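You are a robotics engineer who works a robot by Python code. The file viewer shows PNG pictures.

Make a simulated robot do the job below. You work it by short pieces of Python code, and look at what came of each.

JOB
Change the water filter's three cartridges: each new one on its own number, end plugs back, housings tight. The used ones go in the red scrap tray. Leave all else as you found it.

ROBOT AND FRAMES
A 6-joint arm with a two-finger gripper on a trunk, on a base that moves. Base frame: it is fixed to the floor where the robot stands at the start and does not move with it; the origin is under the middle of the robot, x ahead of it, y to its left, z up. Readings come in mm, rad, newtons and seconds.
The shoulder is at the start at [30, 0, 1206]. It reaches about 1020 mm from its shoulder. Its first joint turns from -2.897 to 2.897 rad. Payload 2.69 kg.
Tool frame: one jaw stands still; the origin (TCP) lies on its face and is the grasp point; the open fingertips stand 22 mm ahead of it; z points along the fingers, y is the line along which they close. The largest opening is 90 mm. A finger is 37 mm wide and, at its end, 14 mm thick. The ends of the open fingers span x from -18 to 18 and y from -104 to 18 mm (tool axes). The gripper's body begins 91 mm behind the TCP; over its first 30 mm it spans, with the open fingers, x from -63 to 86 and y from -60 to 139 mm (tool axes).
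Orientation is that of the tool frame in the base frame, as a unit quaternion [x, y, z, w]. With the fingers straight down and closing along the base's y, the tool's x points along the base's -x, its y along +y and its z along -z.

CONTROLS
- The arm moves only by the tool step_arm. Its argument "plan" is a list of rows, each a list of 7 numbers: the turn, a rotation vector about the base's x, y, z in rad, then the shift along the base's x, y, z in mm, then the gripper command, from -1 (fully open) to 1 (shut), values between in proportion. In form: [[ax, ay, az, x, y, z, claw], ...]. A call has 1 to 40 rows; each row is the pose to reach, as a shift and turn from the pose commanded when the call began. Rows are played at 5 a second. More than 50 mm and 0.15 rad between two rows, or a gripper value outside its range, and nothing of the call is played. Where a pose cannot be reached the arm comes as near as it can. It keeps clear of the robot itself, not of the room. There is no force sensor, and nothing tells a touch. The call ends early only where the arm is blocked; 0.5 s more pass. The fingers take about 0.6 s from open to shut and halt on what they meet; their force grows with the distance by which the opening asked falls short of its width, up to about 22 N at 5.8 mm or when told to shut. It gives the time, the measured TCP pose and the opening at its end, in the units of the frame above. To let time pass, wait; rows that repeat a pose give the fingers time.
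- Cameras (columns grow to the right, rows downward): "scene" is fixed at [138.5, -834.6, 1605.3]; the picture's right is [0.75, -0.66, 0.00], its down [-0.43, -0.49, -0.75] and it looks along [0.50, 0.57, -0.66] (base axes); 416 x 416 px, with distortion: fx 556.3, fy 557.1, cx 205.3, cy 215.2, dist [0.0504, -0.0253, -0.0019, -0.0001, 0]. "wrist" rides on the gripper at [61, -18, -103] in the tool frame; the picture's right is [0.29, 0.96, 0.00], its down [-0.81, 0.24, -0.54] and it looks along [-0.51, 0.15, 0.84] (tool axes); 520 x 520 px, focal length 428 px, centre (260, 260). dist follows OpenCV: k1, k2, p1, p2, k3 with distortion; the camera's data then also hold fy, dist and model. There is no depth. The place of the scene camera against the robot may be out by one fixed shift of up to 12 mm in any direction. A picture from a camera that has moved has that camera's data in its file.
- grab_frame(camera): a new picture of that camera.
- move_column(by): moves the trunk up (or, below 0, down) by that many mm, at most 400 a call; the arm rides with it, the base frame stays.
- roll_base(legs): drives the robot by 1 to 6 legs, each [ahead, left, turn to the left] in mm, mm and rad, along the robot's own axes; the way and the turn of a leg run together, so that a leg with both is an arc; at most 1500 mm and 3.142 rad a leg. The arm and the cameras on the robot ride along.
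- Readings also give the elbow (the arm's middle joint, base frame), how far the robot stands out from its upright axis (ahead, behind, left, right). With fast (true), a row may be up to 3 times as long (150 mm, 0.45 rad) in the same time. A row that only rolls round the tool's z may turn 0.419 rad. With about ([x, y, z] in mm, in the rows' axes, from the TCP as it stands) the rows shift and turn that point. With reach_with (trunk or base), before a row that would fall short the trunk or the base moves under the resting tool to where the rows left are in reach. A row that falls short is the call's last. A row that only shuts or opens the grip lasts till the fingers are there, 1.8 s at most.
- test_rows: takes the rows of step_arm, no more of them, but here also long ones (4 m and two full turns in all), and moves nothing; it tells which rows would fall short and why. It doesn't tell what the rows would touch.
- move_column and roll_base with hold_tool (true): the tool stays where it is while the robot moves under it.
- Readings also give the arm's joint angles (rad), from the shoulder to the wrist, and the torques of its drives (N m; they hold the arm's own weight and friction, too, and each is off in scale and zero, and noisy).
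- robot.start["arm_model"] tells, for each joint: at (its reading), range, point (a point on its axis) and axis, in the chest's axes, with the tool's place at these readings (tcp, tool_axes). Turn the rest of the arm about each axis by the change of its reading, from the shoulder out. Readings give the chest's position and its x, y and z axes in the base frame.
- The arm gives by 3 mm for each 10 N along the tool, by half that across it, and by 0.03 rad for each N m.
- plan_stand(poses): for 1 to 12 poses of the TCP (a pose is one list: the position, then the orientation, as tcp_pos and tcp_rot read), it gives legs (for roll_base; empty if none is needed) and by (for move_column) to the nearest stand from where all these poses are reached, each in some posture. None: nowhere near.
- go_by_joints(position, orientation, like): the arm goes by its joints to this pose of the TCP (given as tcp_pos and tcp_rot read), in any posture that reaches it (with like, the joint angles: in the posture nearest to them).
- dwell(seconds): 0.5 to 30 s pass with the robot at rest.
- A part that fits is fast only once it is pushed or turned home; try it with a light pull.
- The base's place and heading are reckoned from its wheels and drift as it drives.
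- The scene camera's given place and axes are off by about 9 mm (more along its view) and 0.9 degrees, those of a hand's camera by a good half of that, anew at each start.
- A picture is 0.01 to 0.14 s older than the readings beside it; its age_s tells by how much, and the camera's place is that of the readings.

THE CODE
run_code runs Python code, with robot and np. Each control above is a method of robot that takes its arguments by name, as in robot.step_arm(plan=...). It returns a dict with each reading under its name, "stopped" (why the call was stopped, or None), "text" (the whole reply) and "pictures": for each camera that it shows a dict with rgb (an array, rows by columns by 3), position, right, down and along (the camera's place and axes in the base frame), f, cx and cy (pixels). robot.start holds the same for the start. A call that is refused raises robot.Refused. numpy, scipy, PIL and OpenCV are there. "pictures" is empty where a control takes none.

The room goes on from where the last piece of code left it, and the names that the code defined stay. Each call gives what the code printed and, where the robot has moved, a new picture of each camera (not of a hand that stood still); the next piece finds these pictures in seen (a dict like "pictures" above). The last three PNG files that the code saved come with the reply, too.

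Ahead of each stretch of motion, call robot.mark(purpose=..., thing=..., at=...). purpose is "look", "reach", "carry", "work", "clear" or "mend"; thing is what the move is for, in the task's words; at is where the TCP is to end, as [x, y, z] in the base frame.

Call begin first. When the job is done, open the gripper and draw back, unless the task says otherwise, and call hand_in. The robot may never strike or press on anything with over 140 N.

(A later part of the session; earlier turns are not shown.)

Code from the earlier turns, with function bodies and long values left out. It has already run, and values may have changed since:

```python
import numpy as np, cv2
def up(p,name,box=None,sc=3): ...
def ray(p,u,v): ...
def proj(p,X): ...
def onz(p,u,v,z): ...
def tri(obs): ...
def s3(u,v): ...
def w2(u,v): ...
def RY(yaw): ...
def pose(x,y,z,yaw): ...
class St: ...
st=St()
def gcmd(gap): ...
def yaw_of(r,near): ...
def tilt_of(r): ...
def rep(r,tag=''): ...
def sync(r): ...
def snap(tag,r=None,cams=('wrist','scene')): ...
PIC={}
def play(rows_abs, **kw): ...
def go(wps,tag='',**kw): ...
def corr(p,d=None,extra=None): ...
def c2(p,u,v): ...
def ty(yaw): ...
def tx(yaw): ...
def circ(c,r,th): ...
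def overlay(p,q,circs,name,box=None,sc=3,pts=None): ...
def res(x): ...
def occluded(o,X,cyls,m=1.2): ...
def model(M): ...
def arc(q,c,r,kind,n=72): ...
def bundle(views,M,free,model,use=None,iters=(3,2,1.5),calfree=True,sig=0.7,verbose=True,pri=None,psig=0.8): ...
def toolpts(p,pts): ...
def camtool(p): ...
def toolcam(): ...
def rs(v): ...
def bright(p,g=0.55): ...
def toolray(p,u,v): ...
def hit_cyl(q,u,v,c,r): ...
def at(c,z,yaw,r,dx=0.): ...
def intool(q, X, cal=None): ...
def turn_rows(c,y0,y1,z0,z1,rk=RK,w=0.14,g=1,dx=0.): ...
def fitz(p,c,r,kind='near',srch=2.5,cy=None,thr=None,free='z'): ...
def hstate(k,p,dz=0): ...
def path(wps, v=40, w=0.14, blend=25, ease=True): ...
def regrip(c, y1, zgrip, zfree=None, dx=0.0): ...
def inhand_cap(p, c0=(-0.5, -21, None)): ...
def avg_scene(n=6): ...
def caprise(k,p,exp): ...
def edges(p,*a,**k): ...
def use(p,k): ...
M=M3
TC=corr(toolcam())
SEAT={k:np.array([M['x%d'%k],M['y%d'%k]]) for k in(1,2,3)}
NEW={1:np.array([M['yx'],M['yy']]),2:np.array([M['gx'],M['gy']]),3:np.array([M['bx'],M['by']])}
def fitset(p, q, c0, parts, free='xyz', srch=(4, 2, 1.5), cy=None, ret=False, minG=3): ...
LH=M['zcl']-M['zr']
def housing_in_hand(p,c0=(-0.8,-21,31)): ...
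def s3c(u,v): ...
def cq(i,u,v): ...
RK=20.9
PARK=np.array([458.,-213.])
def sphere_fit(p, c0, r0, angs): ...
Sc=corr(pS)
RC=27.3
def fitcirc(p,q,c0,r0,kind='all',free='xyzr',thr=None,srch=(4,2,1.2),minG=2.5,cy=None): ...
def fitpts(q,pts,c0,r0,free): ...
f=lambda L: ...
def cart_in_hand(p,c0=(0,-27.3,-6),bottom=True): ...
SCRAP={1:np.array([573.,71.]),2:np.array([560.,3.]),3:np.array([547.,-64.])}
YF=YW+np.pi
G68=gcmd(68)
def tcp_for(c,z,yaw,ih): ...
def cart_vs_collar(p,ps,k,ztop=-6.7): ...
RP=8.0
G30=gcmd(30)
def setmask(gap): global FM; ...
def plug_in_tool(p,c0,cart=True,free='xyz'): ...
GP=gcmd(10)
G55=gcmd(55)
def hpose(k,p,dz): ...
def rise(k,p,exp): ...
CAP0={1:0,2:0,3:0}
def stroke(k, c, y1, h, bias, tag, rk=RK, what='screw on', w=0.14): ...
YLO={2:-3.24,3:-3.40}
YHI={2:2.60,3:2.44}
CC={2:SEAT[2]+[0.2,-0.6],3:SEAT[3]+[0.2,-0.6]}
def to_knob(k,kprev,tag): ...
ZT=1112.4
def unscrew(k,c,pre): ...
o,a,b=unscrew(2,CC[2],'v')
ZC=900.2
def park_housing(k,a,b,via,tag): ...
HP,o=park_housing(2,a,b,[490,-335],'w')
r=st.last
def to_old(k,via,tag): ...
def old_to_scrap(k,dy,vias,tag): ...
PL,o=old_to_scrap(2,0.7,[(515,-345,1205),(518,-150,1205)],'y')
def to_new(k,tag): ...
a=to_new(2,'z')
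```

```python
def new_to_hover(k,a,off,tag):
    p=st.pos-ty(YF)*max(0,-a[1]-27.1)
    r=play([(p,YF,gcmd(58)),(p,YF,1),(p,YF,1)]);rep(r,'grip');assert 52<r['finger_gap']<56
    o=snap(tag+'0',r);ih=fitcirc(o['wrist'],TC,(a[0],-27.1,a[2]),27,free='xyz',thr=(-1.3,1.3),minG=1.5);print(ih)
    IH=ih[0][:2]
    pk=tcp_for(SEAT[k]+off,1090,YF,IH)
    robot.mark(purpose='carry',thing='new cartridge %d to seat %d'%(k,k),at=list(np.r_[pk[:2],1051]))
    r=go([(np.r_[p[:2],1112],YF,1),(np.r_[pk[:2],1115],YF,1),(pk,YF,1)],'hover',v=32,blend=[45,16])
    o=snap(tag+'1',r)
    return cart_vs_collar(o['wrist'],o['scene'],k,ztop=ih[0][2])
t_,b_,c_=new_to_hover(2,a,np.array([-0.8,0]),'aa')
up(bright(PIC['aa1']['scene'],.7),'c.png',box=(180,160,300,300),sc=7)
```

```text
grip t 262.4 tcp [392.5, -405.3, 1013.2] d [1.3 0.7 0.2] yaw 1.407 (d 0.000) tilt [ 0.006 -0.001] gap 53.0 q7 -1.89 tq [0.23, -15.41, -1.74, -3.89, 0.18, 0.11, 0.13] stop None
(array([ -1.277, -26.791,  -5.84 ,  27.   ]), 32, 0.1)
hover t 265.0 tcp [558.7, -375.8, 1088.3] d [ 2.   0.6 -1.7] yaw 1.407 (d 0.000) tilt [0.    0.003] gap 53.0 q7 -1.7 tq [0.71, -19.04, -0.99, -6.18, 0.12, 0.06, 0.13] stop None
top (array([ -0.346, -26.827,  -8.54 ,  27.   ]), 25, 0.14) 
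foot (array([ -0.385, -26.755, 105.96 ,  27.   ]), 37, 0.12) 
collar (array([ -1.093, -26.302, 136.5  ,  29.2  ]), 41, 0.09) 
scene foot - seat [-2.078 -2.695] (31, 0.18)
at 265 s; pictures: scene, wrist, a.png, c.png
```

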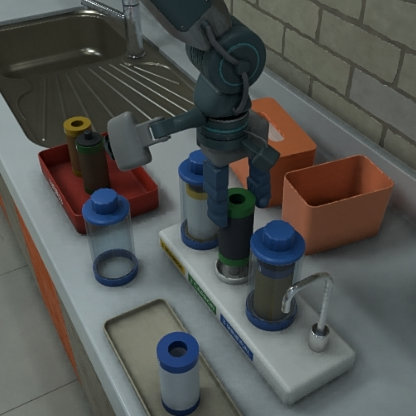

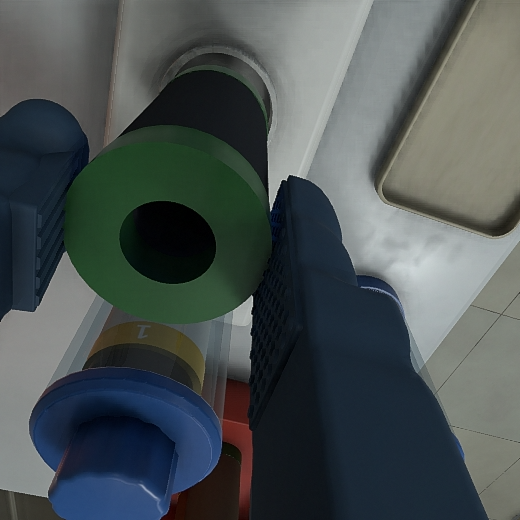

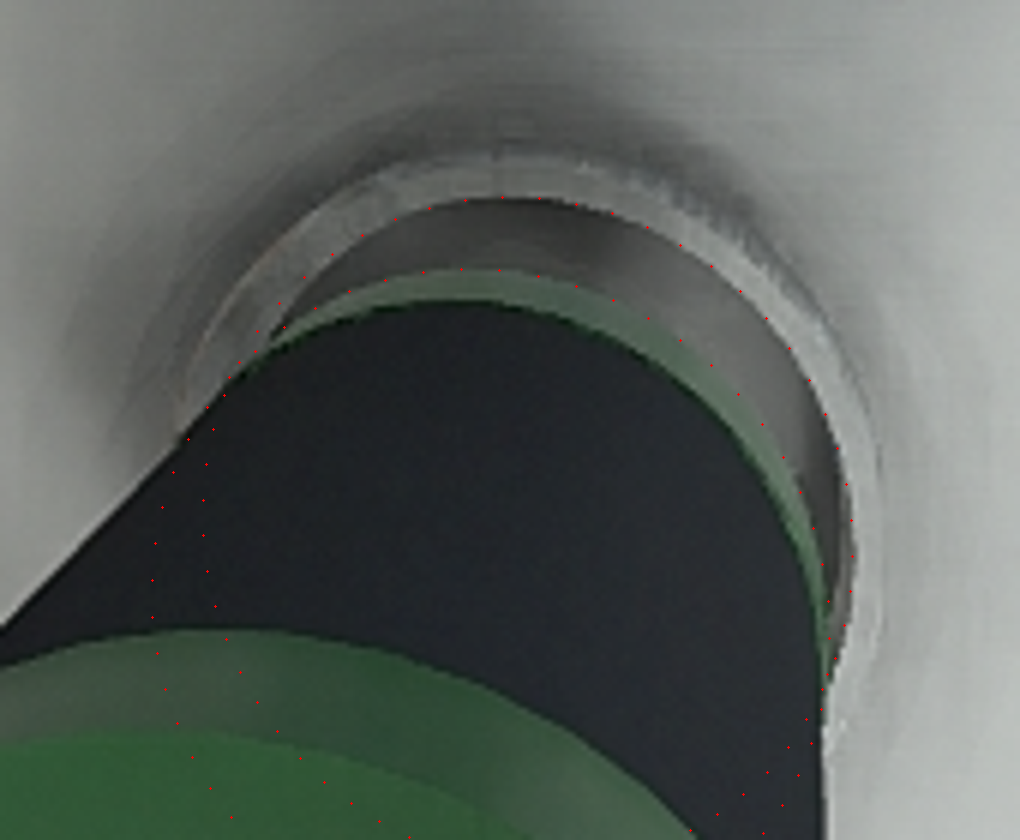

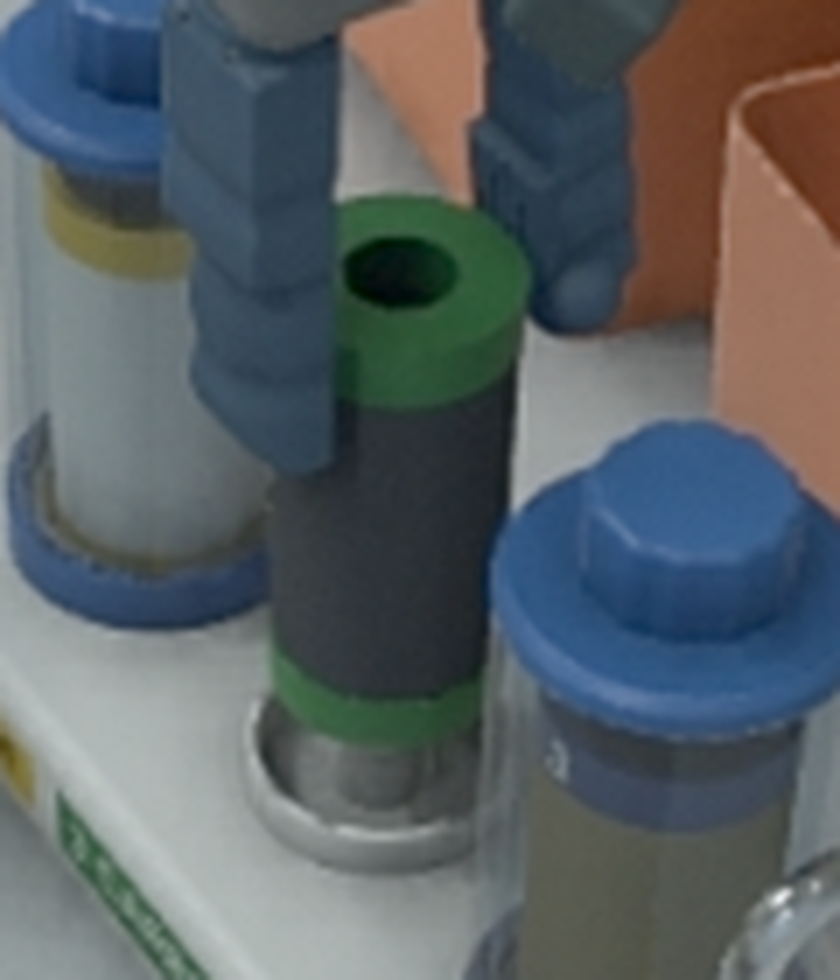

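```python
def seat_cart(k,d,tag):
    p=st.pos+tx(YF)*d[0]+ty(YF)*d[1]
    r=go([(np.r_[p[:2],1085],YF,1),(np.r_[p[:2],1049.0],YF,1)],'seat',v=9,blend=1)
    o=snap(tag,r)
    print(fitcirc(o['wrist'],TC,(-.5,-26.8,-7.7),12.3,free='xyz',minG=1.5))
    z=fitcirc(o['scene'],Sc,(*SEAT[k],1058.6),12.3,free='z',srch=(2,1));print('top',z)
    up(bright(o['wrist'],.8),'b.png',box=(60,0,360,340),sc=3)
    return o,z[0][2]
o,z=seat_cart(2,(-0.2,0.4),'ab')
ims=[PIC[t]['scene']['rgb'][195:295,205:265] for t in ('w','ab')]
up(bright(dict(rgb=np.hstack(ims)),.7),'a.png',sc=9)
```

```text
seat t 266.6 tcp [556.4, -375.5, 1052.8] d [0.1 0.7 3.8] yaw 1.407 (d 0.000) tilt [0.002 0.001] gap 53.0 q7 -1.698 tq [0.94, -15.66, -1.54, -4.43, 0.2, -0.01, 0.19] stop None
(array([ -0.53 , -26.712,  -7.074,  12.3  ]), 120, 0.05)
top (array([ 584.089, -379.557, 1058.212,   12.3  ]), 115, 0.14)
at 267 s; pictures: scene, wrist, b.png, a.png
```

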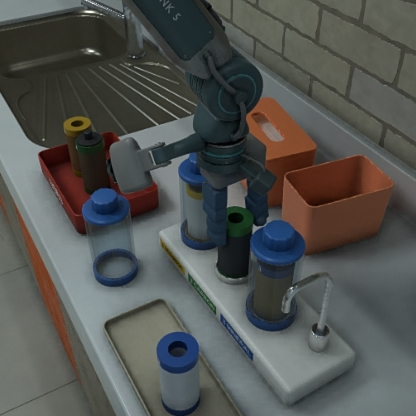

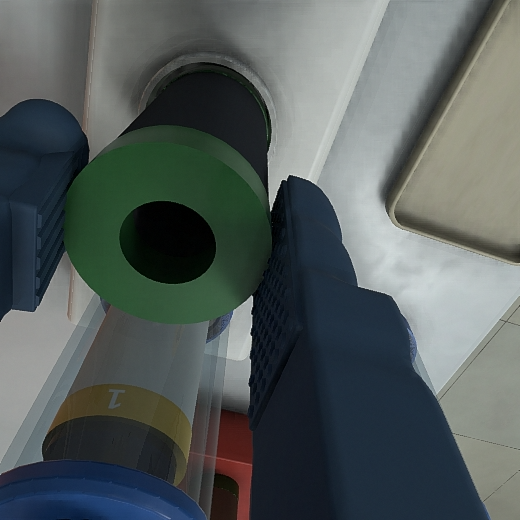

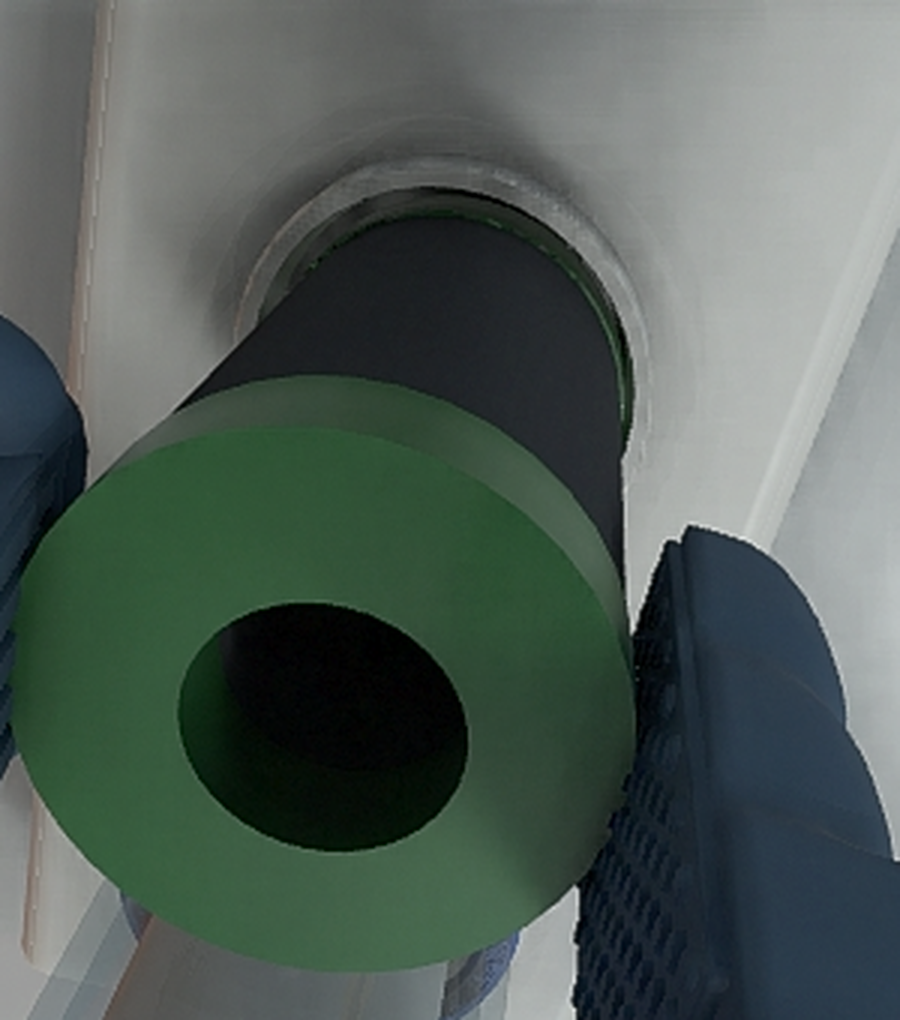

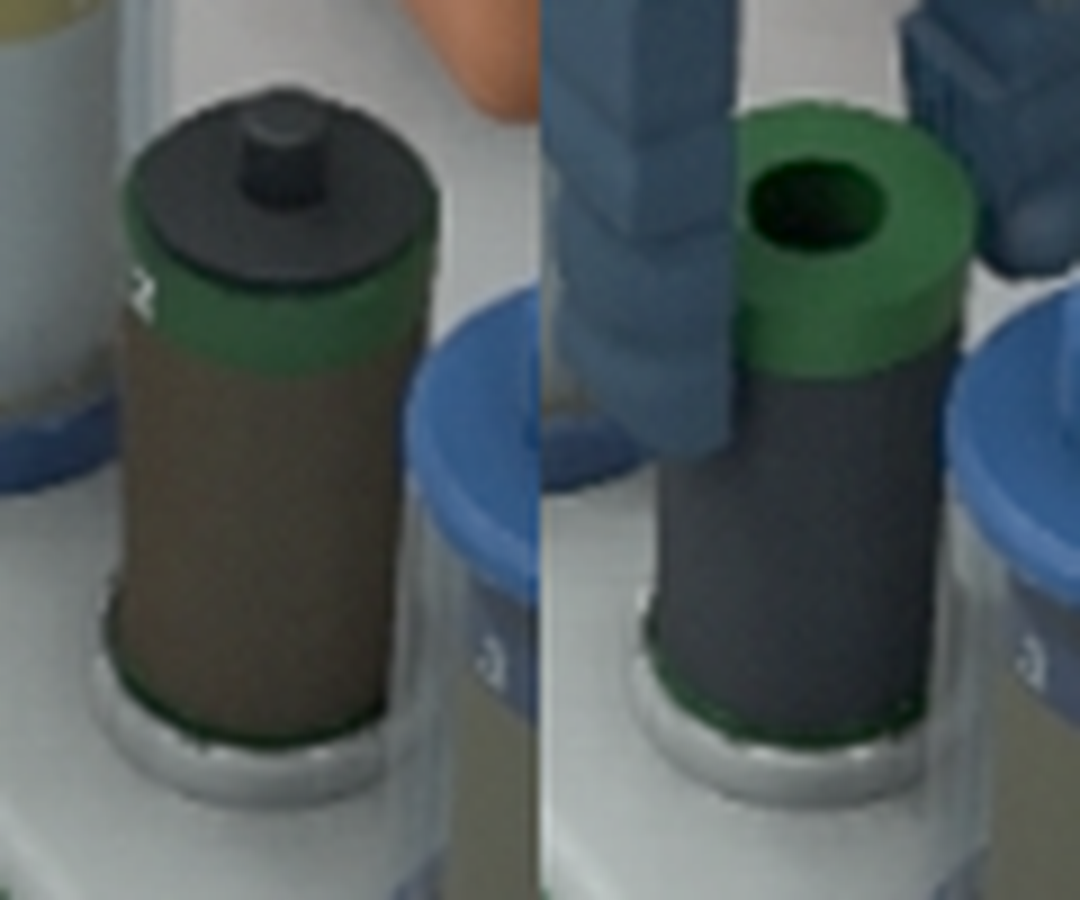

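```python
def to_plug(k,PL,vias,tag):
    y=st.yaw;p0=st.pos.copy()
    robot.mark(purpose='clear',thing='new cartridge %d'%k,at=list(p0+ty(y)*4+[0,0,70]))
    play([(p0+[0,0,2.5],y,G68),(p0+ty(y)*2+[0,0,3],y,G68)])
    robot.mark(purpose='reach',thing='end plug of stage %d'%k,at=list(at(PL,1045,YF,RP)))
    w=[(p0+ty(y)*4+[0,0,104],y,G68)]+[(np.array(v,float),YF,G30 if i else G68) for i,v in enumerate(vias)]+[(at(PL,1110,YF,13),YF,G30),(at(PL,1049,YF,12),YF,G30)]
    r=go(w,'plug',v=40,blend=[22]+[40]*len(vias)+[35])
    o=snap(tag,r);p=o['wrist']
    a=fitset(p,TC,(0,-12,st.pos[2]-1024),[(4,24,'near',None),(0,24,'far',None),(-15.3,7.7,'far',None)],srch=(4,2,1.2),minG=1.2);print(a)
    overlay(bright(p,.55),TC,[(a[0],24),(a[0]+[0,0,4],27),(a[0]-[0,0,15.3],7.7)],'b.png',box=(80,60,380,360),sc=3.4)
    return a[0]
a=to_plug(2,PL,[(552,-300,1155),(550,-200,1155)],'ac')
```

```text
plug t 271.5 tcp [547.9, 5.2, 1048.6] d [-0.7 -1.  -0.4] yaw 1.405 (d -0.001) tilt [ 0.004 -0.002] gap 29.7 q7 -0.995 tq [0.58, -19.5, -1.55, -6.22, 0.22, -0.09, 0.11] stop None
(array([  1.307, -11.228,  22.045]), 101, 0.2)
at 272 s; pictures: scene, wrist, b.png
```

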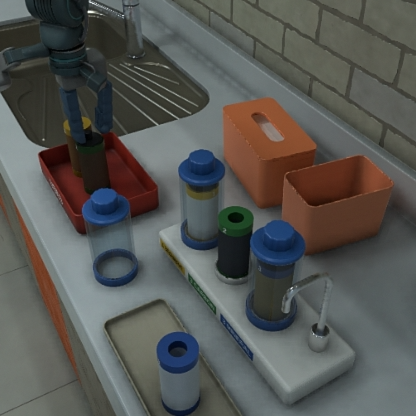

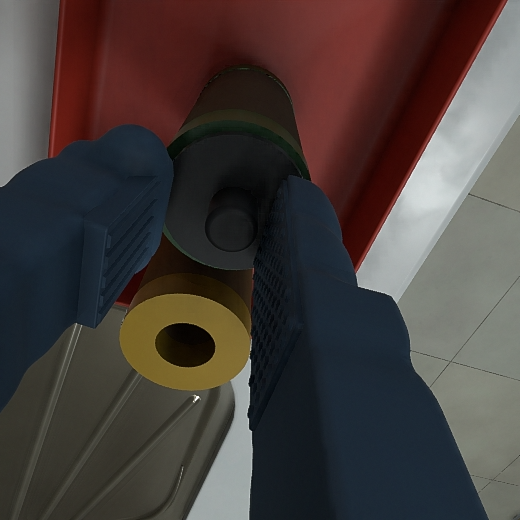

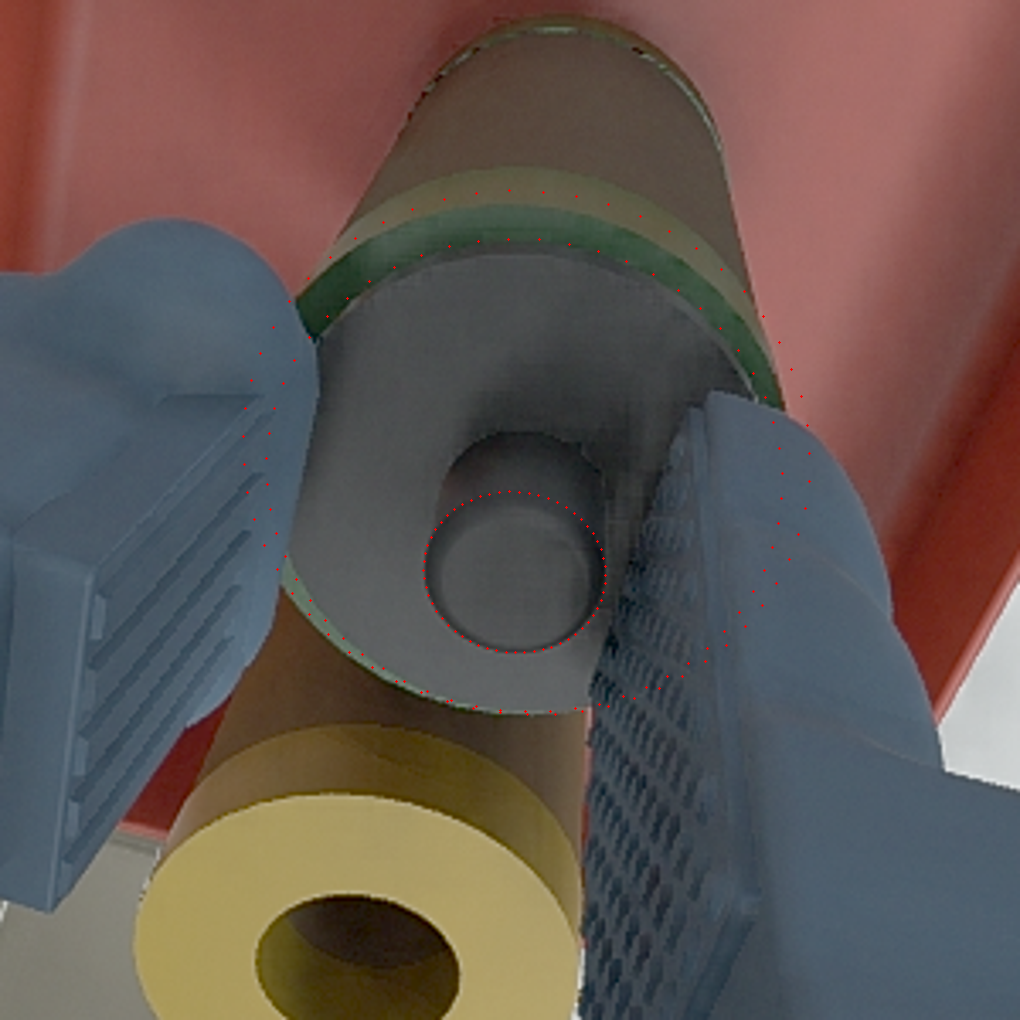

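```python
def plug_fit(p):
    return fitset(p,TC,(-0.4,-8.05,22.6),[(4,24,'near',None),(0,24,'far',None),(-15.3,7.7,'far',None)],free='xy',srch=(3,2,1.2),minG=1.2)
def plug_over(k,dy,dx,zg,vias,tag):
    p1=st.pos-ty(YF)*dy+tx(YF)*dx;pz=np.r_[p1[:2],zg]
    r=play([((p1+pz)/2,YF,G30),(pz,YF,gcmd(20)),(pz,YF,GP),(pz,YF,GP)]);rep(r,'pinch')
    o=snap(tag+'0',r);print(plug_fit(o['wrist']))
    up(bright(o['wrist'],.55),'a.png',box=(120,80,340,330),sc=3)
    assert 13<r['finger_gap']<16
    c=fitset(o['scene'],Sc,(*SEAT[k],1058.6),[(0,12.3,'all',None),(0,27,'far',None)],free='xy',srch=(2,1));print('cartridge',c,SEAT[k])
    ip=plug_fit(o['wrist'])[0]
    pk=tcp_for(0.5*(c[0][:2]+SEAT[k]),1112,YF,ip)
    robot.mark(purpose='carry',thing='end plug to new cartridge %d'%k,at=list(np.r_[pk[:2],1085]))
    w=[(np.r_[st.pos[:2],1125],YF,GP)]+[(np.array(v,float),YF,GP) for v in vias]+[(np.r_[pk[:2],1172],YF,GP),(pk,YF,GP)]
    r=go(w,'hover',v=32,blend=[40]+[40]*len(vias)+[16])
    o=snap(tag+'1',r);a=plug_fit(o['wrist']);print(a)
    b=fitcirc(o['wrist'],TC,(0,-8,st.pos[2]-1058.3),27,free='xy',thr=(-1.1,1.1),srch=(4,2,1.2),minG=1.2);print(b)
    overlay(bright(o['wrist'],.6),TC,[(a[0],24),(b[0][:3],27)],'b.png',box=(120,40,340,330),sc=4)
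    return a[0],b[0]
a,b=plug_over(2,3.1,0.2,1045.0,[(565,-170,1170)],'ad')
```

```text
pinch t 272.7 tcp [553.6, 5.1, 1045.5] d [ 2.  -0.3  0.5] yaw 1.405 (d -0.001) tilt [-0.006 -0.002] gap 14.2 q7 -1.0 tq [1.29, -18.06, -1.75, -5.97, 0.23, 0.03, 0.15] stop None
(array([-0.471, -7.862, 22.6  ]), 66, 0.23)
cartridge (array([ 583.944, -379.365, 1058.6  ]), 178, 0.13) [ 584.089 -379.557]
hover t 277.4 tcp [576.6, -377.9, 1112.6] d [0.4 0.7 0.6] yaw 1.405 (d -0.001) tilt [-0.003 -0.003] gap 14.2 q7 -1.686 tq [0.76, -19.37, -1.41, -6.44, 0.22, 0.03, 0.15] stop None
(array([-0.492, -7.825, 22.6  ]), 62, 0.22)
(array([-0.395, -8.231, 53.7  , 27.   ]), 41, 0.07)
at 277 s; pictures: scene, wrist, a.png, b.png
```

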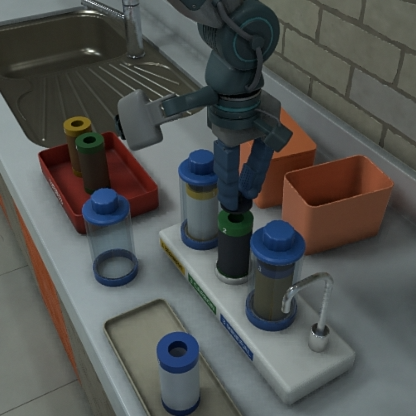

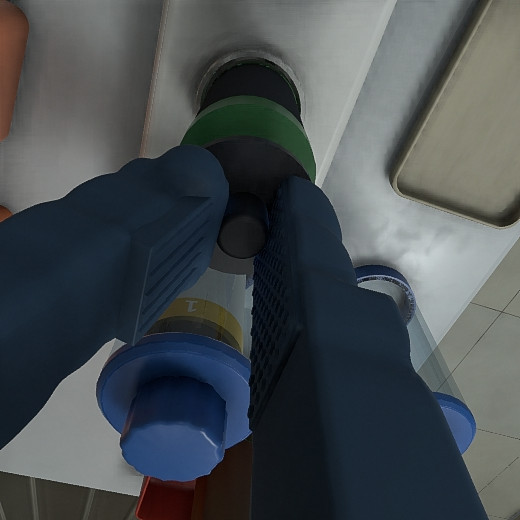

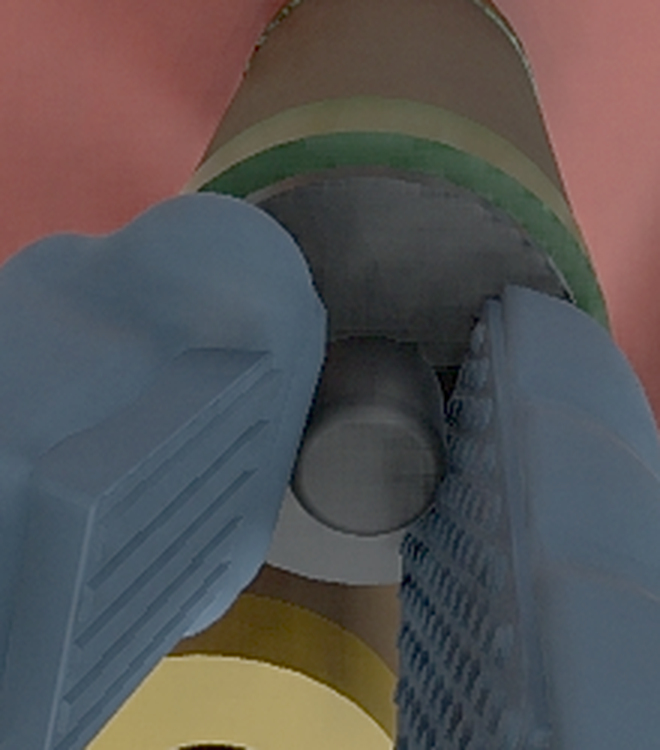

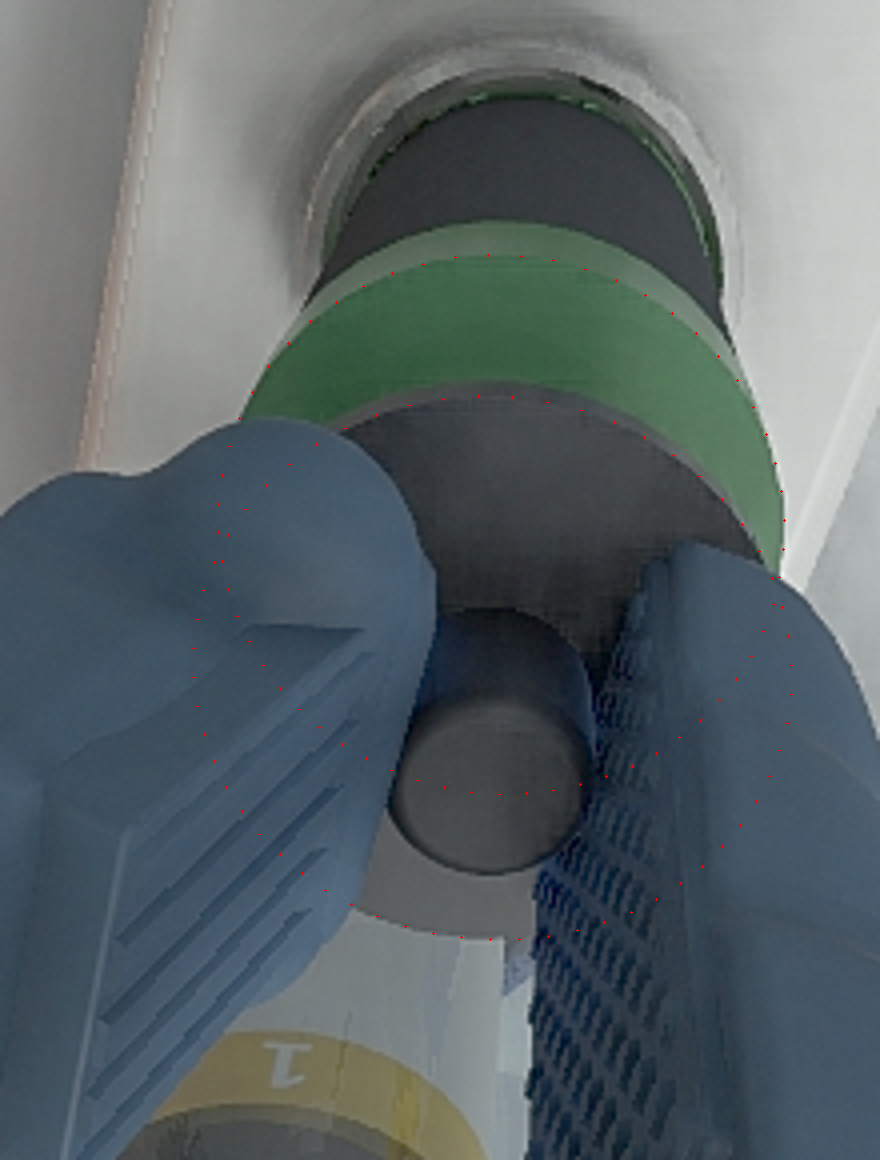

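```python
def plug_in(k,a,b,tag):
    p=st.pos+tx(YF)*(b[0]-a[0])*0.7+ty(YF)*(b[1]-a[1])*0.7
    r=go([(np.r_[p[:2],1106],YF,GP),(np.r_[p[:2],1083.5],YF,GP)],'insert',v=7,blend=1)
    o=snap(tag,r);a=plug_fit(o['wrist']);print(a)
    b=fitcirc(o['wrist'],TC,(0,-8,26.6),27,free='xy',thr=(-1.0,1.0),srch=(3,2,1.2),minG=1.2);print(b)
    overlay(bright(o['wrist'],.6),TC,[(a[0],24),(b[0][:3],27)],'b.png',box=(120,40,340,330),sc=4)
    return a[0],b[0],r
a,b,r=plug_in(2,a,b,'ae')
up(bright(PIC['ae']['scene'],.6),'c.png',box=(195,160,275,260),sc=10)
```

```text
insert t 278.8 tcp [578.0, -377.1, 1084.8] d [1.5 1.7 1.3] yaw 1.405 (d -0.001) tilt [-0.004 -0.001] gap 14.2 q7 -1.686 tq [0.17, -16.36, -1.57, -6.2, 0.25, -0.14, 0.06] stop None
(array([-0.508, -7.853, 22.6  ]), 61, 0.22)
(array([-0.694, -7.074, 26.6  , 27.   ]), 33, 0.08)
at 279 s; pictures: scene, wrist, b.png, c.png
```

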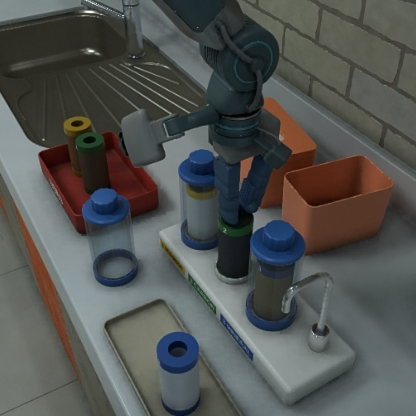

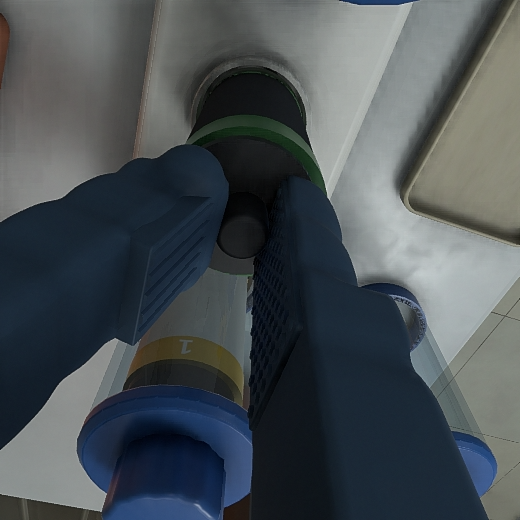

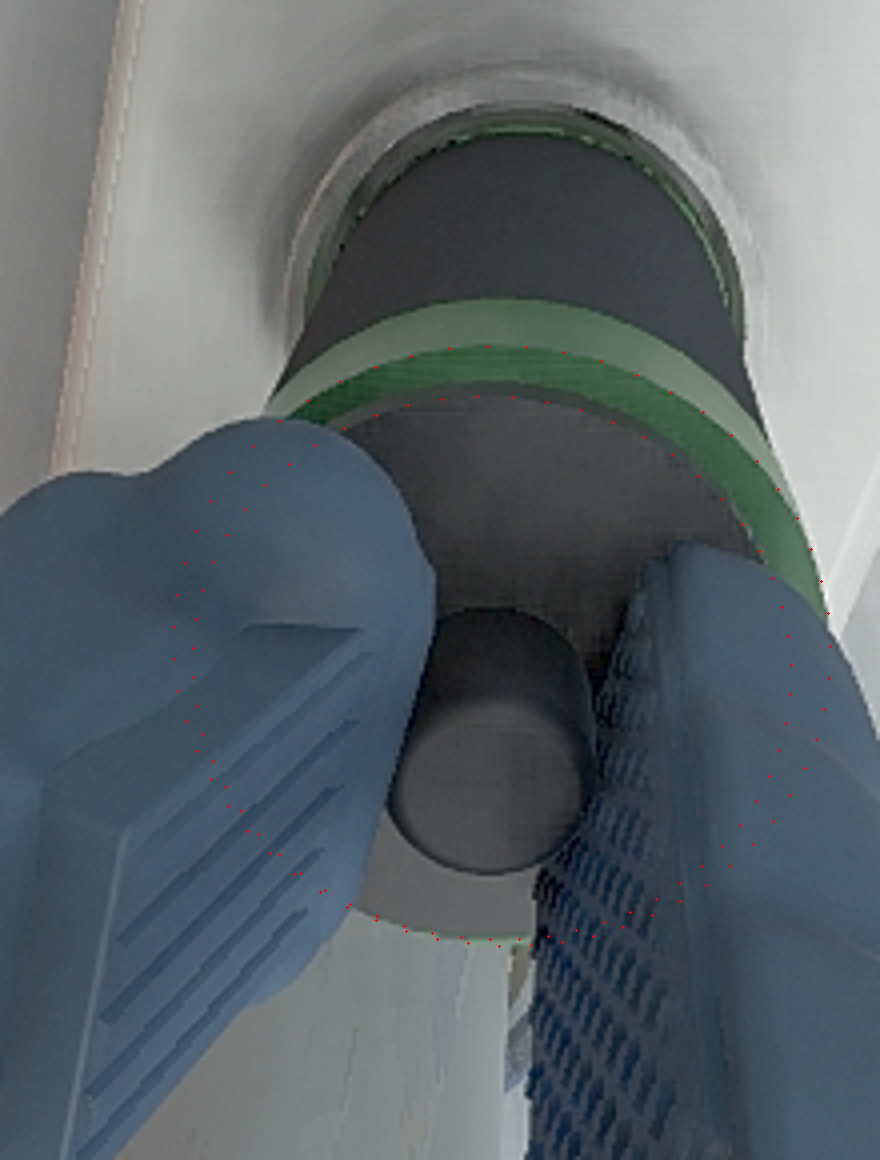

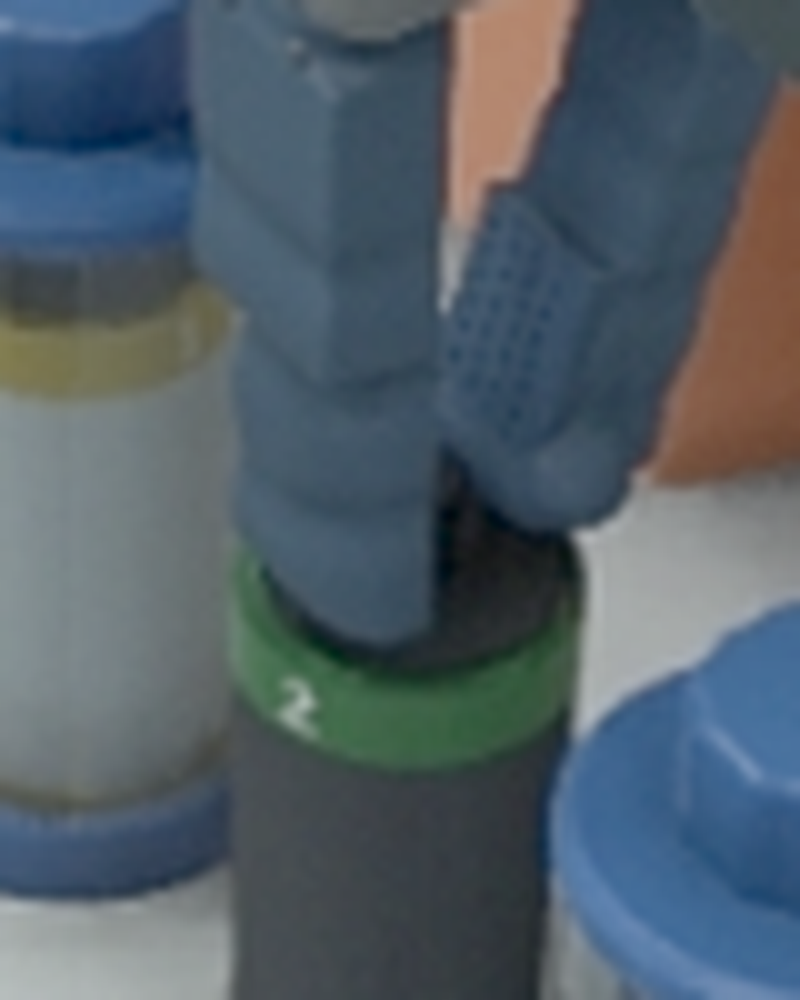

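```python
def to_parked(k,HP,via,tag):
    ys=YHI[k];p0=st.pos.copy()
    ps=st.last['pictures']['scene'] if 'scene' in st.last['pictures'] else None
    robot.mark(purpose='clear',thing='end plug',at=list(p0+ty(YF)*3+[0,0,45]))
    play([(p0+[0,0,1],YF,G30),(p0+ty(YF)*1.5+[0,0,3.5],YF,G30)])
    robot.mark(purpose='reach',thing='housing %d'%k,at=list(at(HP,1070,ys,RK)))
    r=go([(p0+ty(YF)*3+[0,0,62],YF,G30),(np.r_[via,1148],(YF+ys)/2,G55),(at(HP,1120,ys,26),ys,G55),(at(HP,1078,ys,25),ys,G55),(at(HP,1071.5,ys,RK+2),ys,G55)],'housing',v=34,blend=[22,50,16,3])
    o=snap(tag,r);a,b=housing_in_hand(o['wrist'],(0,-23,33));print(a,b)
    up(bright(o['wrist'],.8),'b.png',box=(0,0,400,400),sc=2.5)
    return a[0],b[0],o
ph=fitset(PIC['ae']['scene'],Sc,[458,-212.5,900.5],[(0,M['rr'],'near',None),(LH,M['rcap'],'near',None)],free='xy',srch=(2,1));print(ph,HP)
HP=0.5*(HP+ph[0][:2])
a,b,o=to_parked(2,HP,[490,-345],'af')
ims=[PIC[t]['scene']['rgb'][195:295,205:265] for t in ('w','af')]
up(bright(dict(rgb=np.hstack(ims)),.7),'a.png',sc=9)
```

```text
(array([ 457.129, -214.602,  900.5  ]), 87, 0.1) [ 457.85  -213.136]
housing t 283.6 tcp [447.0, -232.3, 1071.1] d [ 1.3  1.2 -0.4] yaw 2.599 (d -0.001) tilt [0.001 0.004] gap 54.7 q7 -2.644 tq [0.9, -14.15, -1.68, -4.92, 0.18, 0.12, 0.15] stop None
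(array([ -1.921, -22.874,  32.85 ]), 76, 0.56) (array([ -2.142, -21.996, 170.856]), 27, 0.24)
at 284 s; pictures: scene, wrist, b.png, a.png
```

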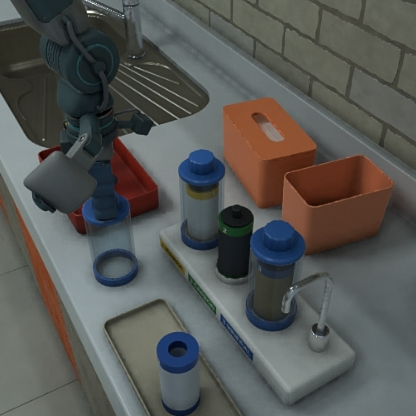

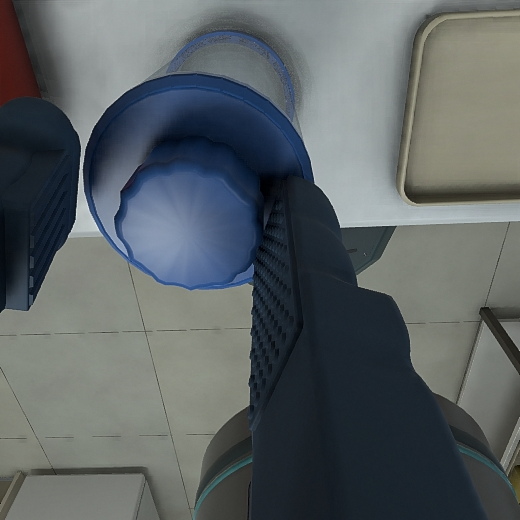

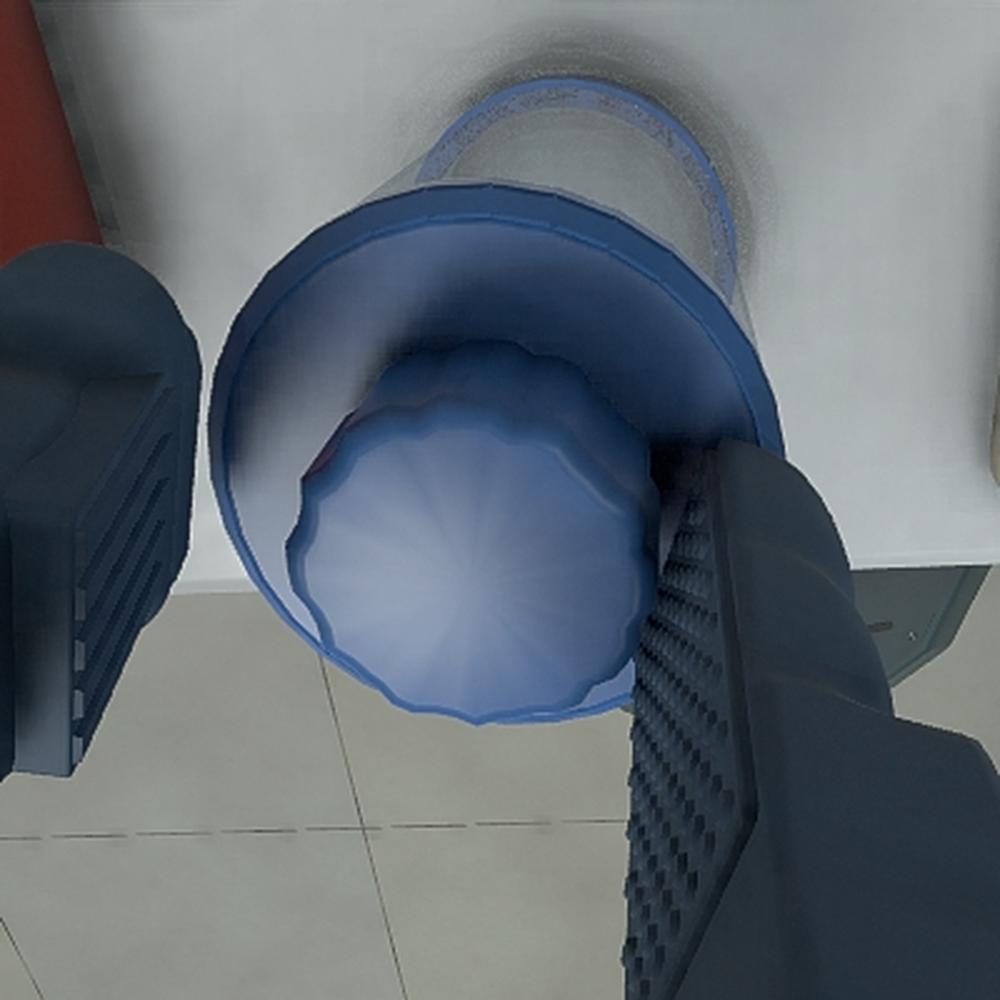

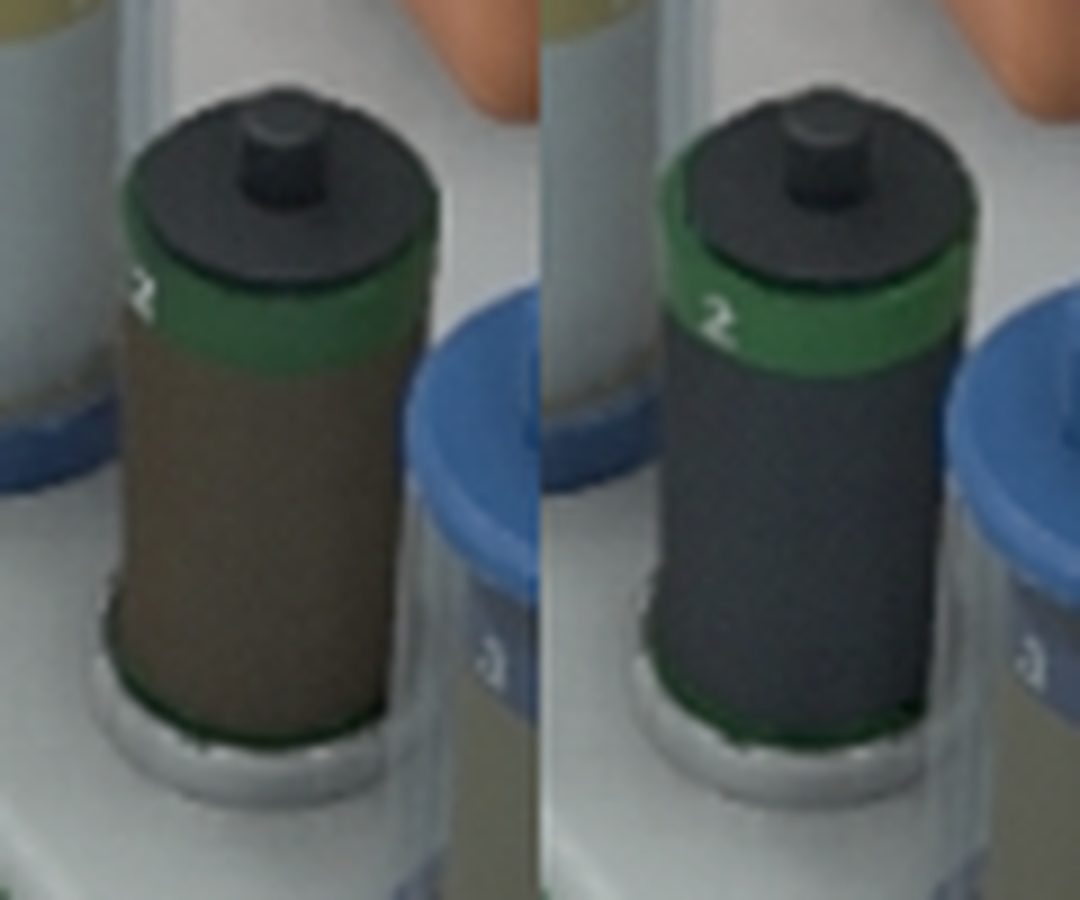

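```python
def housing_on(k,a,via,tag):
    ys=YHI[k]
    p=st.pos+ty(ys)*(a[1]+20.9)+tx(ys)*(a[0]+0.6)+[0,0,-(a[2]-31.2)]
    r=play([(p,ys,gcmd(46)),(p,ys,1),(p,ys,1)]);rep(r,'grip');assert 39<r['finger_gap']<42
    o=snap(tag+'0',r);a,b=housing_in_hand(o['wrist']);print(a,b)
    assert abs(a[0][0]-b[0][0])<2 and abs(a[0][1]-b[0][1])<2
    ih=(a[0][:2]+b[0][:2])/2;LB=b[0][2]
    pk=tcp_for(CC[k]+[-0.3,0],952.8+LB,ys,ih)
    robot.mark(purpose='carry',thing='housing %d back over its cartridge'%k,at=list(pk))
    go([(np.r_[p[:2],1200],ys,1),(tcp_for(via,1285,ys,ih),ys,1),(np.r_[pk[:2],1290],ys,1),(np.r_[pk[:2],1262],ys,1)],'over',v=34,blend=[40,35,12])
    o=snap(tag+'1',st.last);a,b=housing_in_hand(o['wrist']);print(a,b)
    f_=plug_in_tool(o['wrist'],(0,-21,st.pos[2]-1062.6),free='xy');print('plug',f_)
    sr=fitcirc(o['scene'],Sc,(*SEAT[k],st.pos[2]-LB),M['rr'],'near',free='xy',srch=(3,1.5,1));print('ring - seat',sr[0][:2]-SEAT[k],sr[1:])
    assert np.linalg.norm(sr[0][:2]-SEAT[k])<4.5
    r=go([(pk,ys,1)],'on',v=20)
    o=snap(tag+'2',r);a,b=housing_in_hand(o['wrist']);print(a,b);print(hpose(k,o['scene'],9.0+CAP0[k]-0.5))
    return a[0],b[0],o
a,b,o=housing_on(2,a,[495,-320],'ag')
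up(bright(o['scene'],.7),'c.png',box=(180,140,300,300),sc=7)
```

```text
grip t 284.6 tcp [446.8, -231.4, 1068.9] d [ 1.2 -0.3 -0.9] yaw 2.599 (d -0.001) tilt [0.001 0.004] gap 40.8 q7 -2.644 tq [1.17, -14.11, -1.66, -5.0, 0.09, 0.24, 0.25] stop None
(array([ -0.351, -21.074,  31.687]), 67, 0.52) (array([ -0.324, -20.099, 169.693]), 28, 0.22)
over t 288.4 tcp [573.7, -395.5, 1260.0] d [ 0.3  1.8 -2. ] yaw 2.599 (d -0.001) tilt [-0.001  0.003] gap 40.8 q7 -2.916 tq [0.71, -18.05, -1.61, -8.7, 0.13, 0.09, 0.18] stop None
(array([ -0.416, -20.928,  32.115]), 62, 0.61) (array([  0.919, -19.867, 170.121]), 24, 0.32)
plug (array([  1.615, -19.262, 199.4  ]), 46, 0.26)
ring - seat [ 0.261 -0.1  ] (54, 0.08)
on t 290.6 tcp [573.2, -397.0, 1121.6] d [-0.2  0.3 -0.9] yaw 2.601 (d 0.001) tilt [-0.005  0.005] gap 40.8 q7 -2.922 tq [1.25, -20.43, -1.91, -8.72, 0.24, -0.45, 0.05] stop None
(array([ -0.313, -21.119,  31.767]), 62, 0.48) (array([ -1.605, -20.801, 169.773]), 28, 0.13)
cap side 0.7 away 2.2 (33 0.09) | ring side 2.5 away -2.0 (26 0.18)
at 291 s; pictures: scene, wrist, c.png
```

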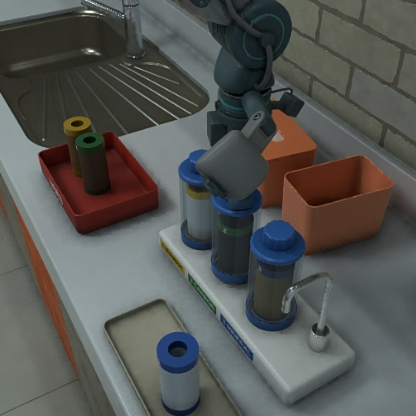

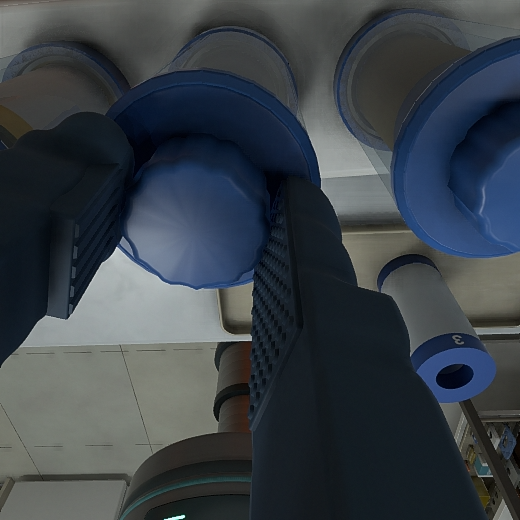

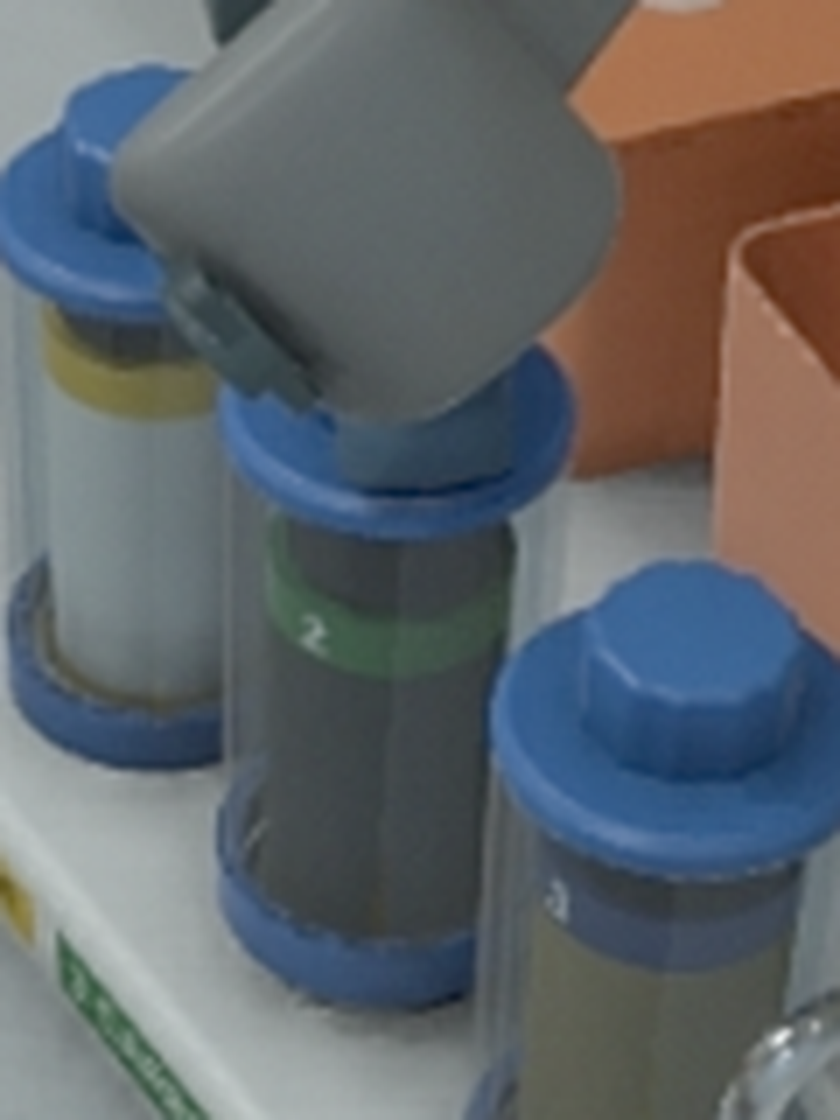

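```python
def screw_on(k,c,pre,rk0=21.0):
    h=9.0
    y0=st.yaw;rows=turn_rows(c,y0,YLO[k],st.pos[2]-2.0,ZT+0.3+h+(YLO[k]-y0)*0.4775-1.2,rk=rk0,w=0.147)
    robot.mark(purpose='work',thing='housing %d: screw on'%k,at=list(rows[-1][0]))
    r=play(rows);rep(r,pre+'1');o=snap(pre+'1',r);h+=(YLO[k]-y0)*0.4775
    m=rise(k,o['scene'],h);print('   expected %.2f'%h,'seen',m);assert abs(h+0.2-m[0])<0.7
    for i in range(2):
        y1=YLO[k]+4.6
        robot.mark(purpose='work',thing='housing %d: take a new grip to screw further'%k,at=list(at(c,ZT+h,y1,RK)))
        r=regrip(c,y1,ZT+h-0.1);assert 39<r['finger_gap']<42
        h,m,r=stroke(k,c,YLO[k],h,-0.5,pre+str(i+2),w=0.147);assert abs(h+0.2-m)<0.7
    return h
def tighten(k,c,h,pre):
    rem=h/0.4775;y1=YLO[k]+rem+0.65
    robot.mark(purpose='work',thing='housing %d: take a new grip to tighten'%k,at=list(at(c,ZT+h,y1,RK)))
    r=regrip(c,y1,ZT+h-0.1);assert 39<r['finger_gap']<42
    snap(pre+'0',r)
    h,m,r=stroke(k,c,y1-rem-0.05,h,-0.4,pre+'1',what='tighten',w=0.147)
    y=st.yaw;r=play([(at(c,ZT-0.4,y-d,RK),y-d,1) for d in(0.1,0.2)]);rep(r,'home');o=snap(pre+'2',r);print(rise(k,o['scene'],0.1))
    ims=[PIC[pre+t]['wrist']['rgb'][120:310,105:295] for t in '012']
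    up(bright(dict(rgb=np.hstack(ims)),.6),'a.png',sc=2.8)
h=screw_on(2,CC[2],'ah')
tighten(2,CC[2],h,'ai')
```

```text
ah1 t 299.5 tcp [581.5, -401.0, 1118.4] d [-0.4 -0.6  0.7] yaw -3.242 (d -0.002) tilt [ 0. -0.] gap 40.3 q7 2.927 tq [1.83, -19.43, -1.21, -8.47, -0.04, -0.46, 0.24] stop None
   expected 6.21 seen (np.float64(6.62), 27, 0.15)
regrip t 305.7 tcp [563.2, -375.0, 1117.2] d [-0.4  0.1 -1.3] yaw 1.365 (d 0.005) tilt [-0.003  0.003] gap 40.2 q7 -1.651 tq [0.33, -19.07, -1.96, -6.24, 0.3, 0.23, 0.12] stop None
ah2 t 312.6 tcp [583.0, -399.5, 1115.1] d [ 1.1  0.8 -0.8] yaw -3.242 (d -0.002) tilt [-0.004 -0.004] gap 40.2 q7 2.929 tq [0.74, -20.58, -1.95, -8.09, 0.5, -0.44, 0.18] stop None
   expected 4.01 seen (np.float64(4.57), 27, 0.16)
regrip t 318.9 tcp [563.9, -376.1, 1116.8] d [ 0.3 -1.   0.5] yaw 1.363 (d 0.003) tilt [-0.004  0.005] gap 40.3 q7 -1.656 tq [2.1, -18.16, -1.79, -5.63, 0.18, 0.25, 0.11] stop None
ah3 t 325.8 tcp [581.8, -399.5, 1114.6] d [-0.1  0.8  0.9] yaw -3.242 (d -0.002) tilt [-0.002 -0.006] gap 40.3 q7 2.93 tq [0.81, -17.93, -1.25, -6.56, 0.45, -0.38, 0.12] stop None
   expected 1.82 seen (np.float64(2.3), 26, 0.09)
regrip t 332.1 tcp [563.8, -373.2, 1115.2] d [-0.6 -0.9  1.1] yaw 1.223 (d 0.004) tilt [-0.004  0.002] gap 40.7 q7 -1.501 tq [0.39, -18.43, -1.83, -5.93, 0.29, 0.19, 0.19] stop None
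ai1 t 338.0 tcp [595.5, -396.8, 1111.7] d [ 1.5  1.  -0.3] yaw -2.622 (d 0.018) tilt [ 0.006 -0.   ] gap 40.7 q7 2.313 tq [1.44, -21.41, -2.02, -7.97, 0.21, -0.17, 0.49] stop None
   expected -0.02 seen (np.float64(0.32), 27, 0.24)
home t 338.7 tcp [589.9, -399.0, 1112.2] d [-0.3  0.5  0.2] yaw -2.824 (d 0.016) tilt [ 0.005 -0.003] gap 40.4 q7 2.517 tq [1.03, -20.13, -1.85, -7.64, 0.47, 0.02, 0.58] stop None
(np.float64(0.27), 24, 0.17)
at 339 s; pictures: scene, wrist, a.png
```

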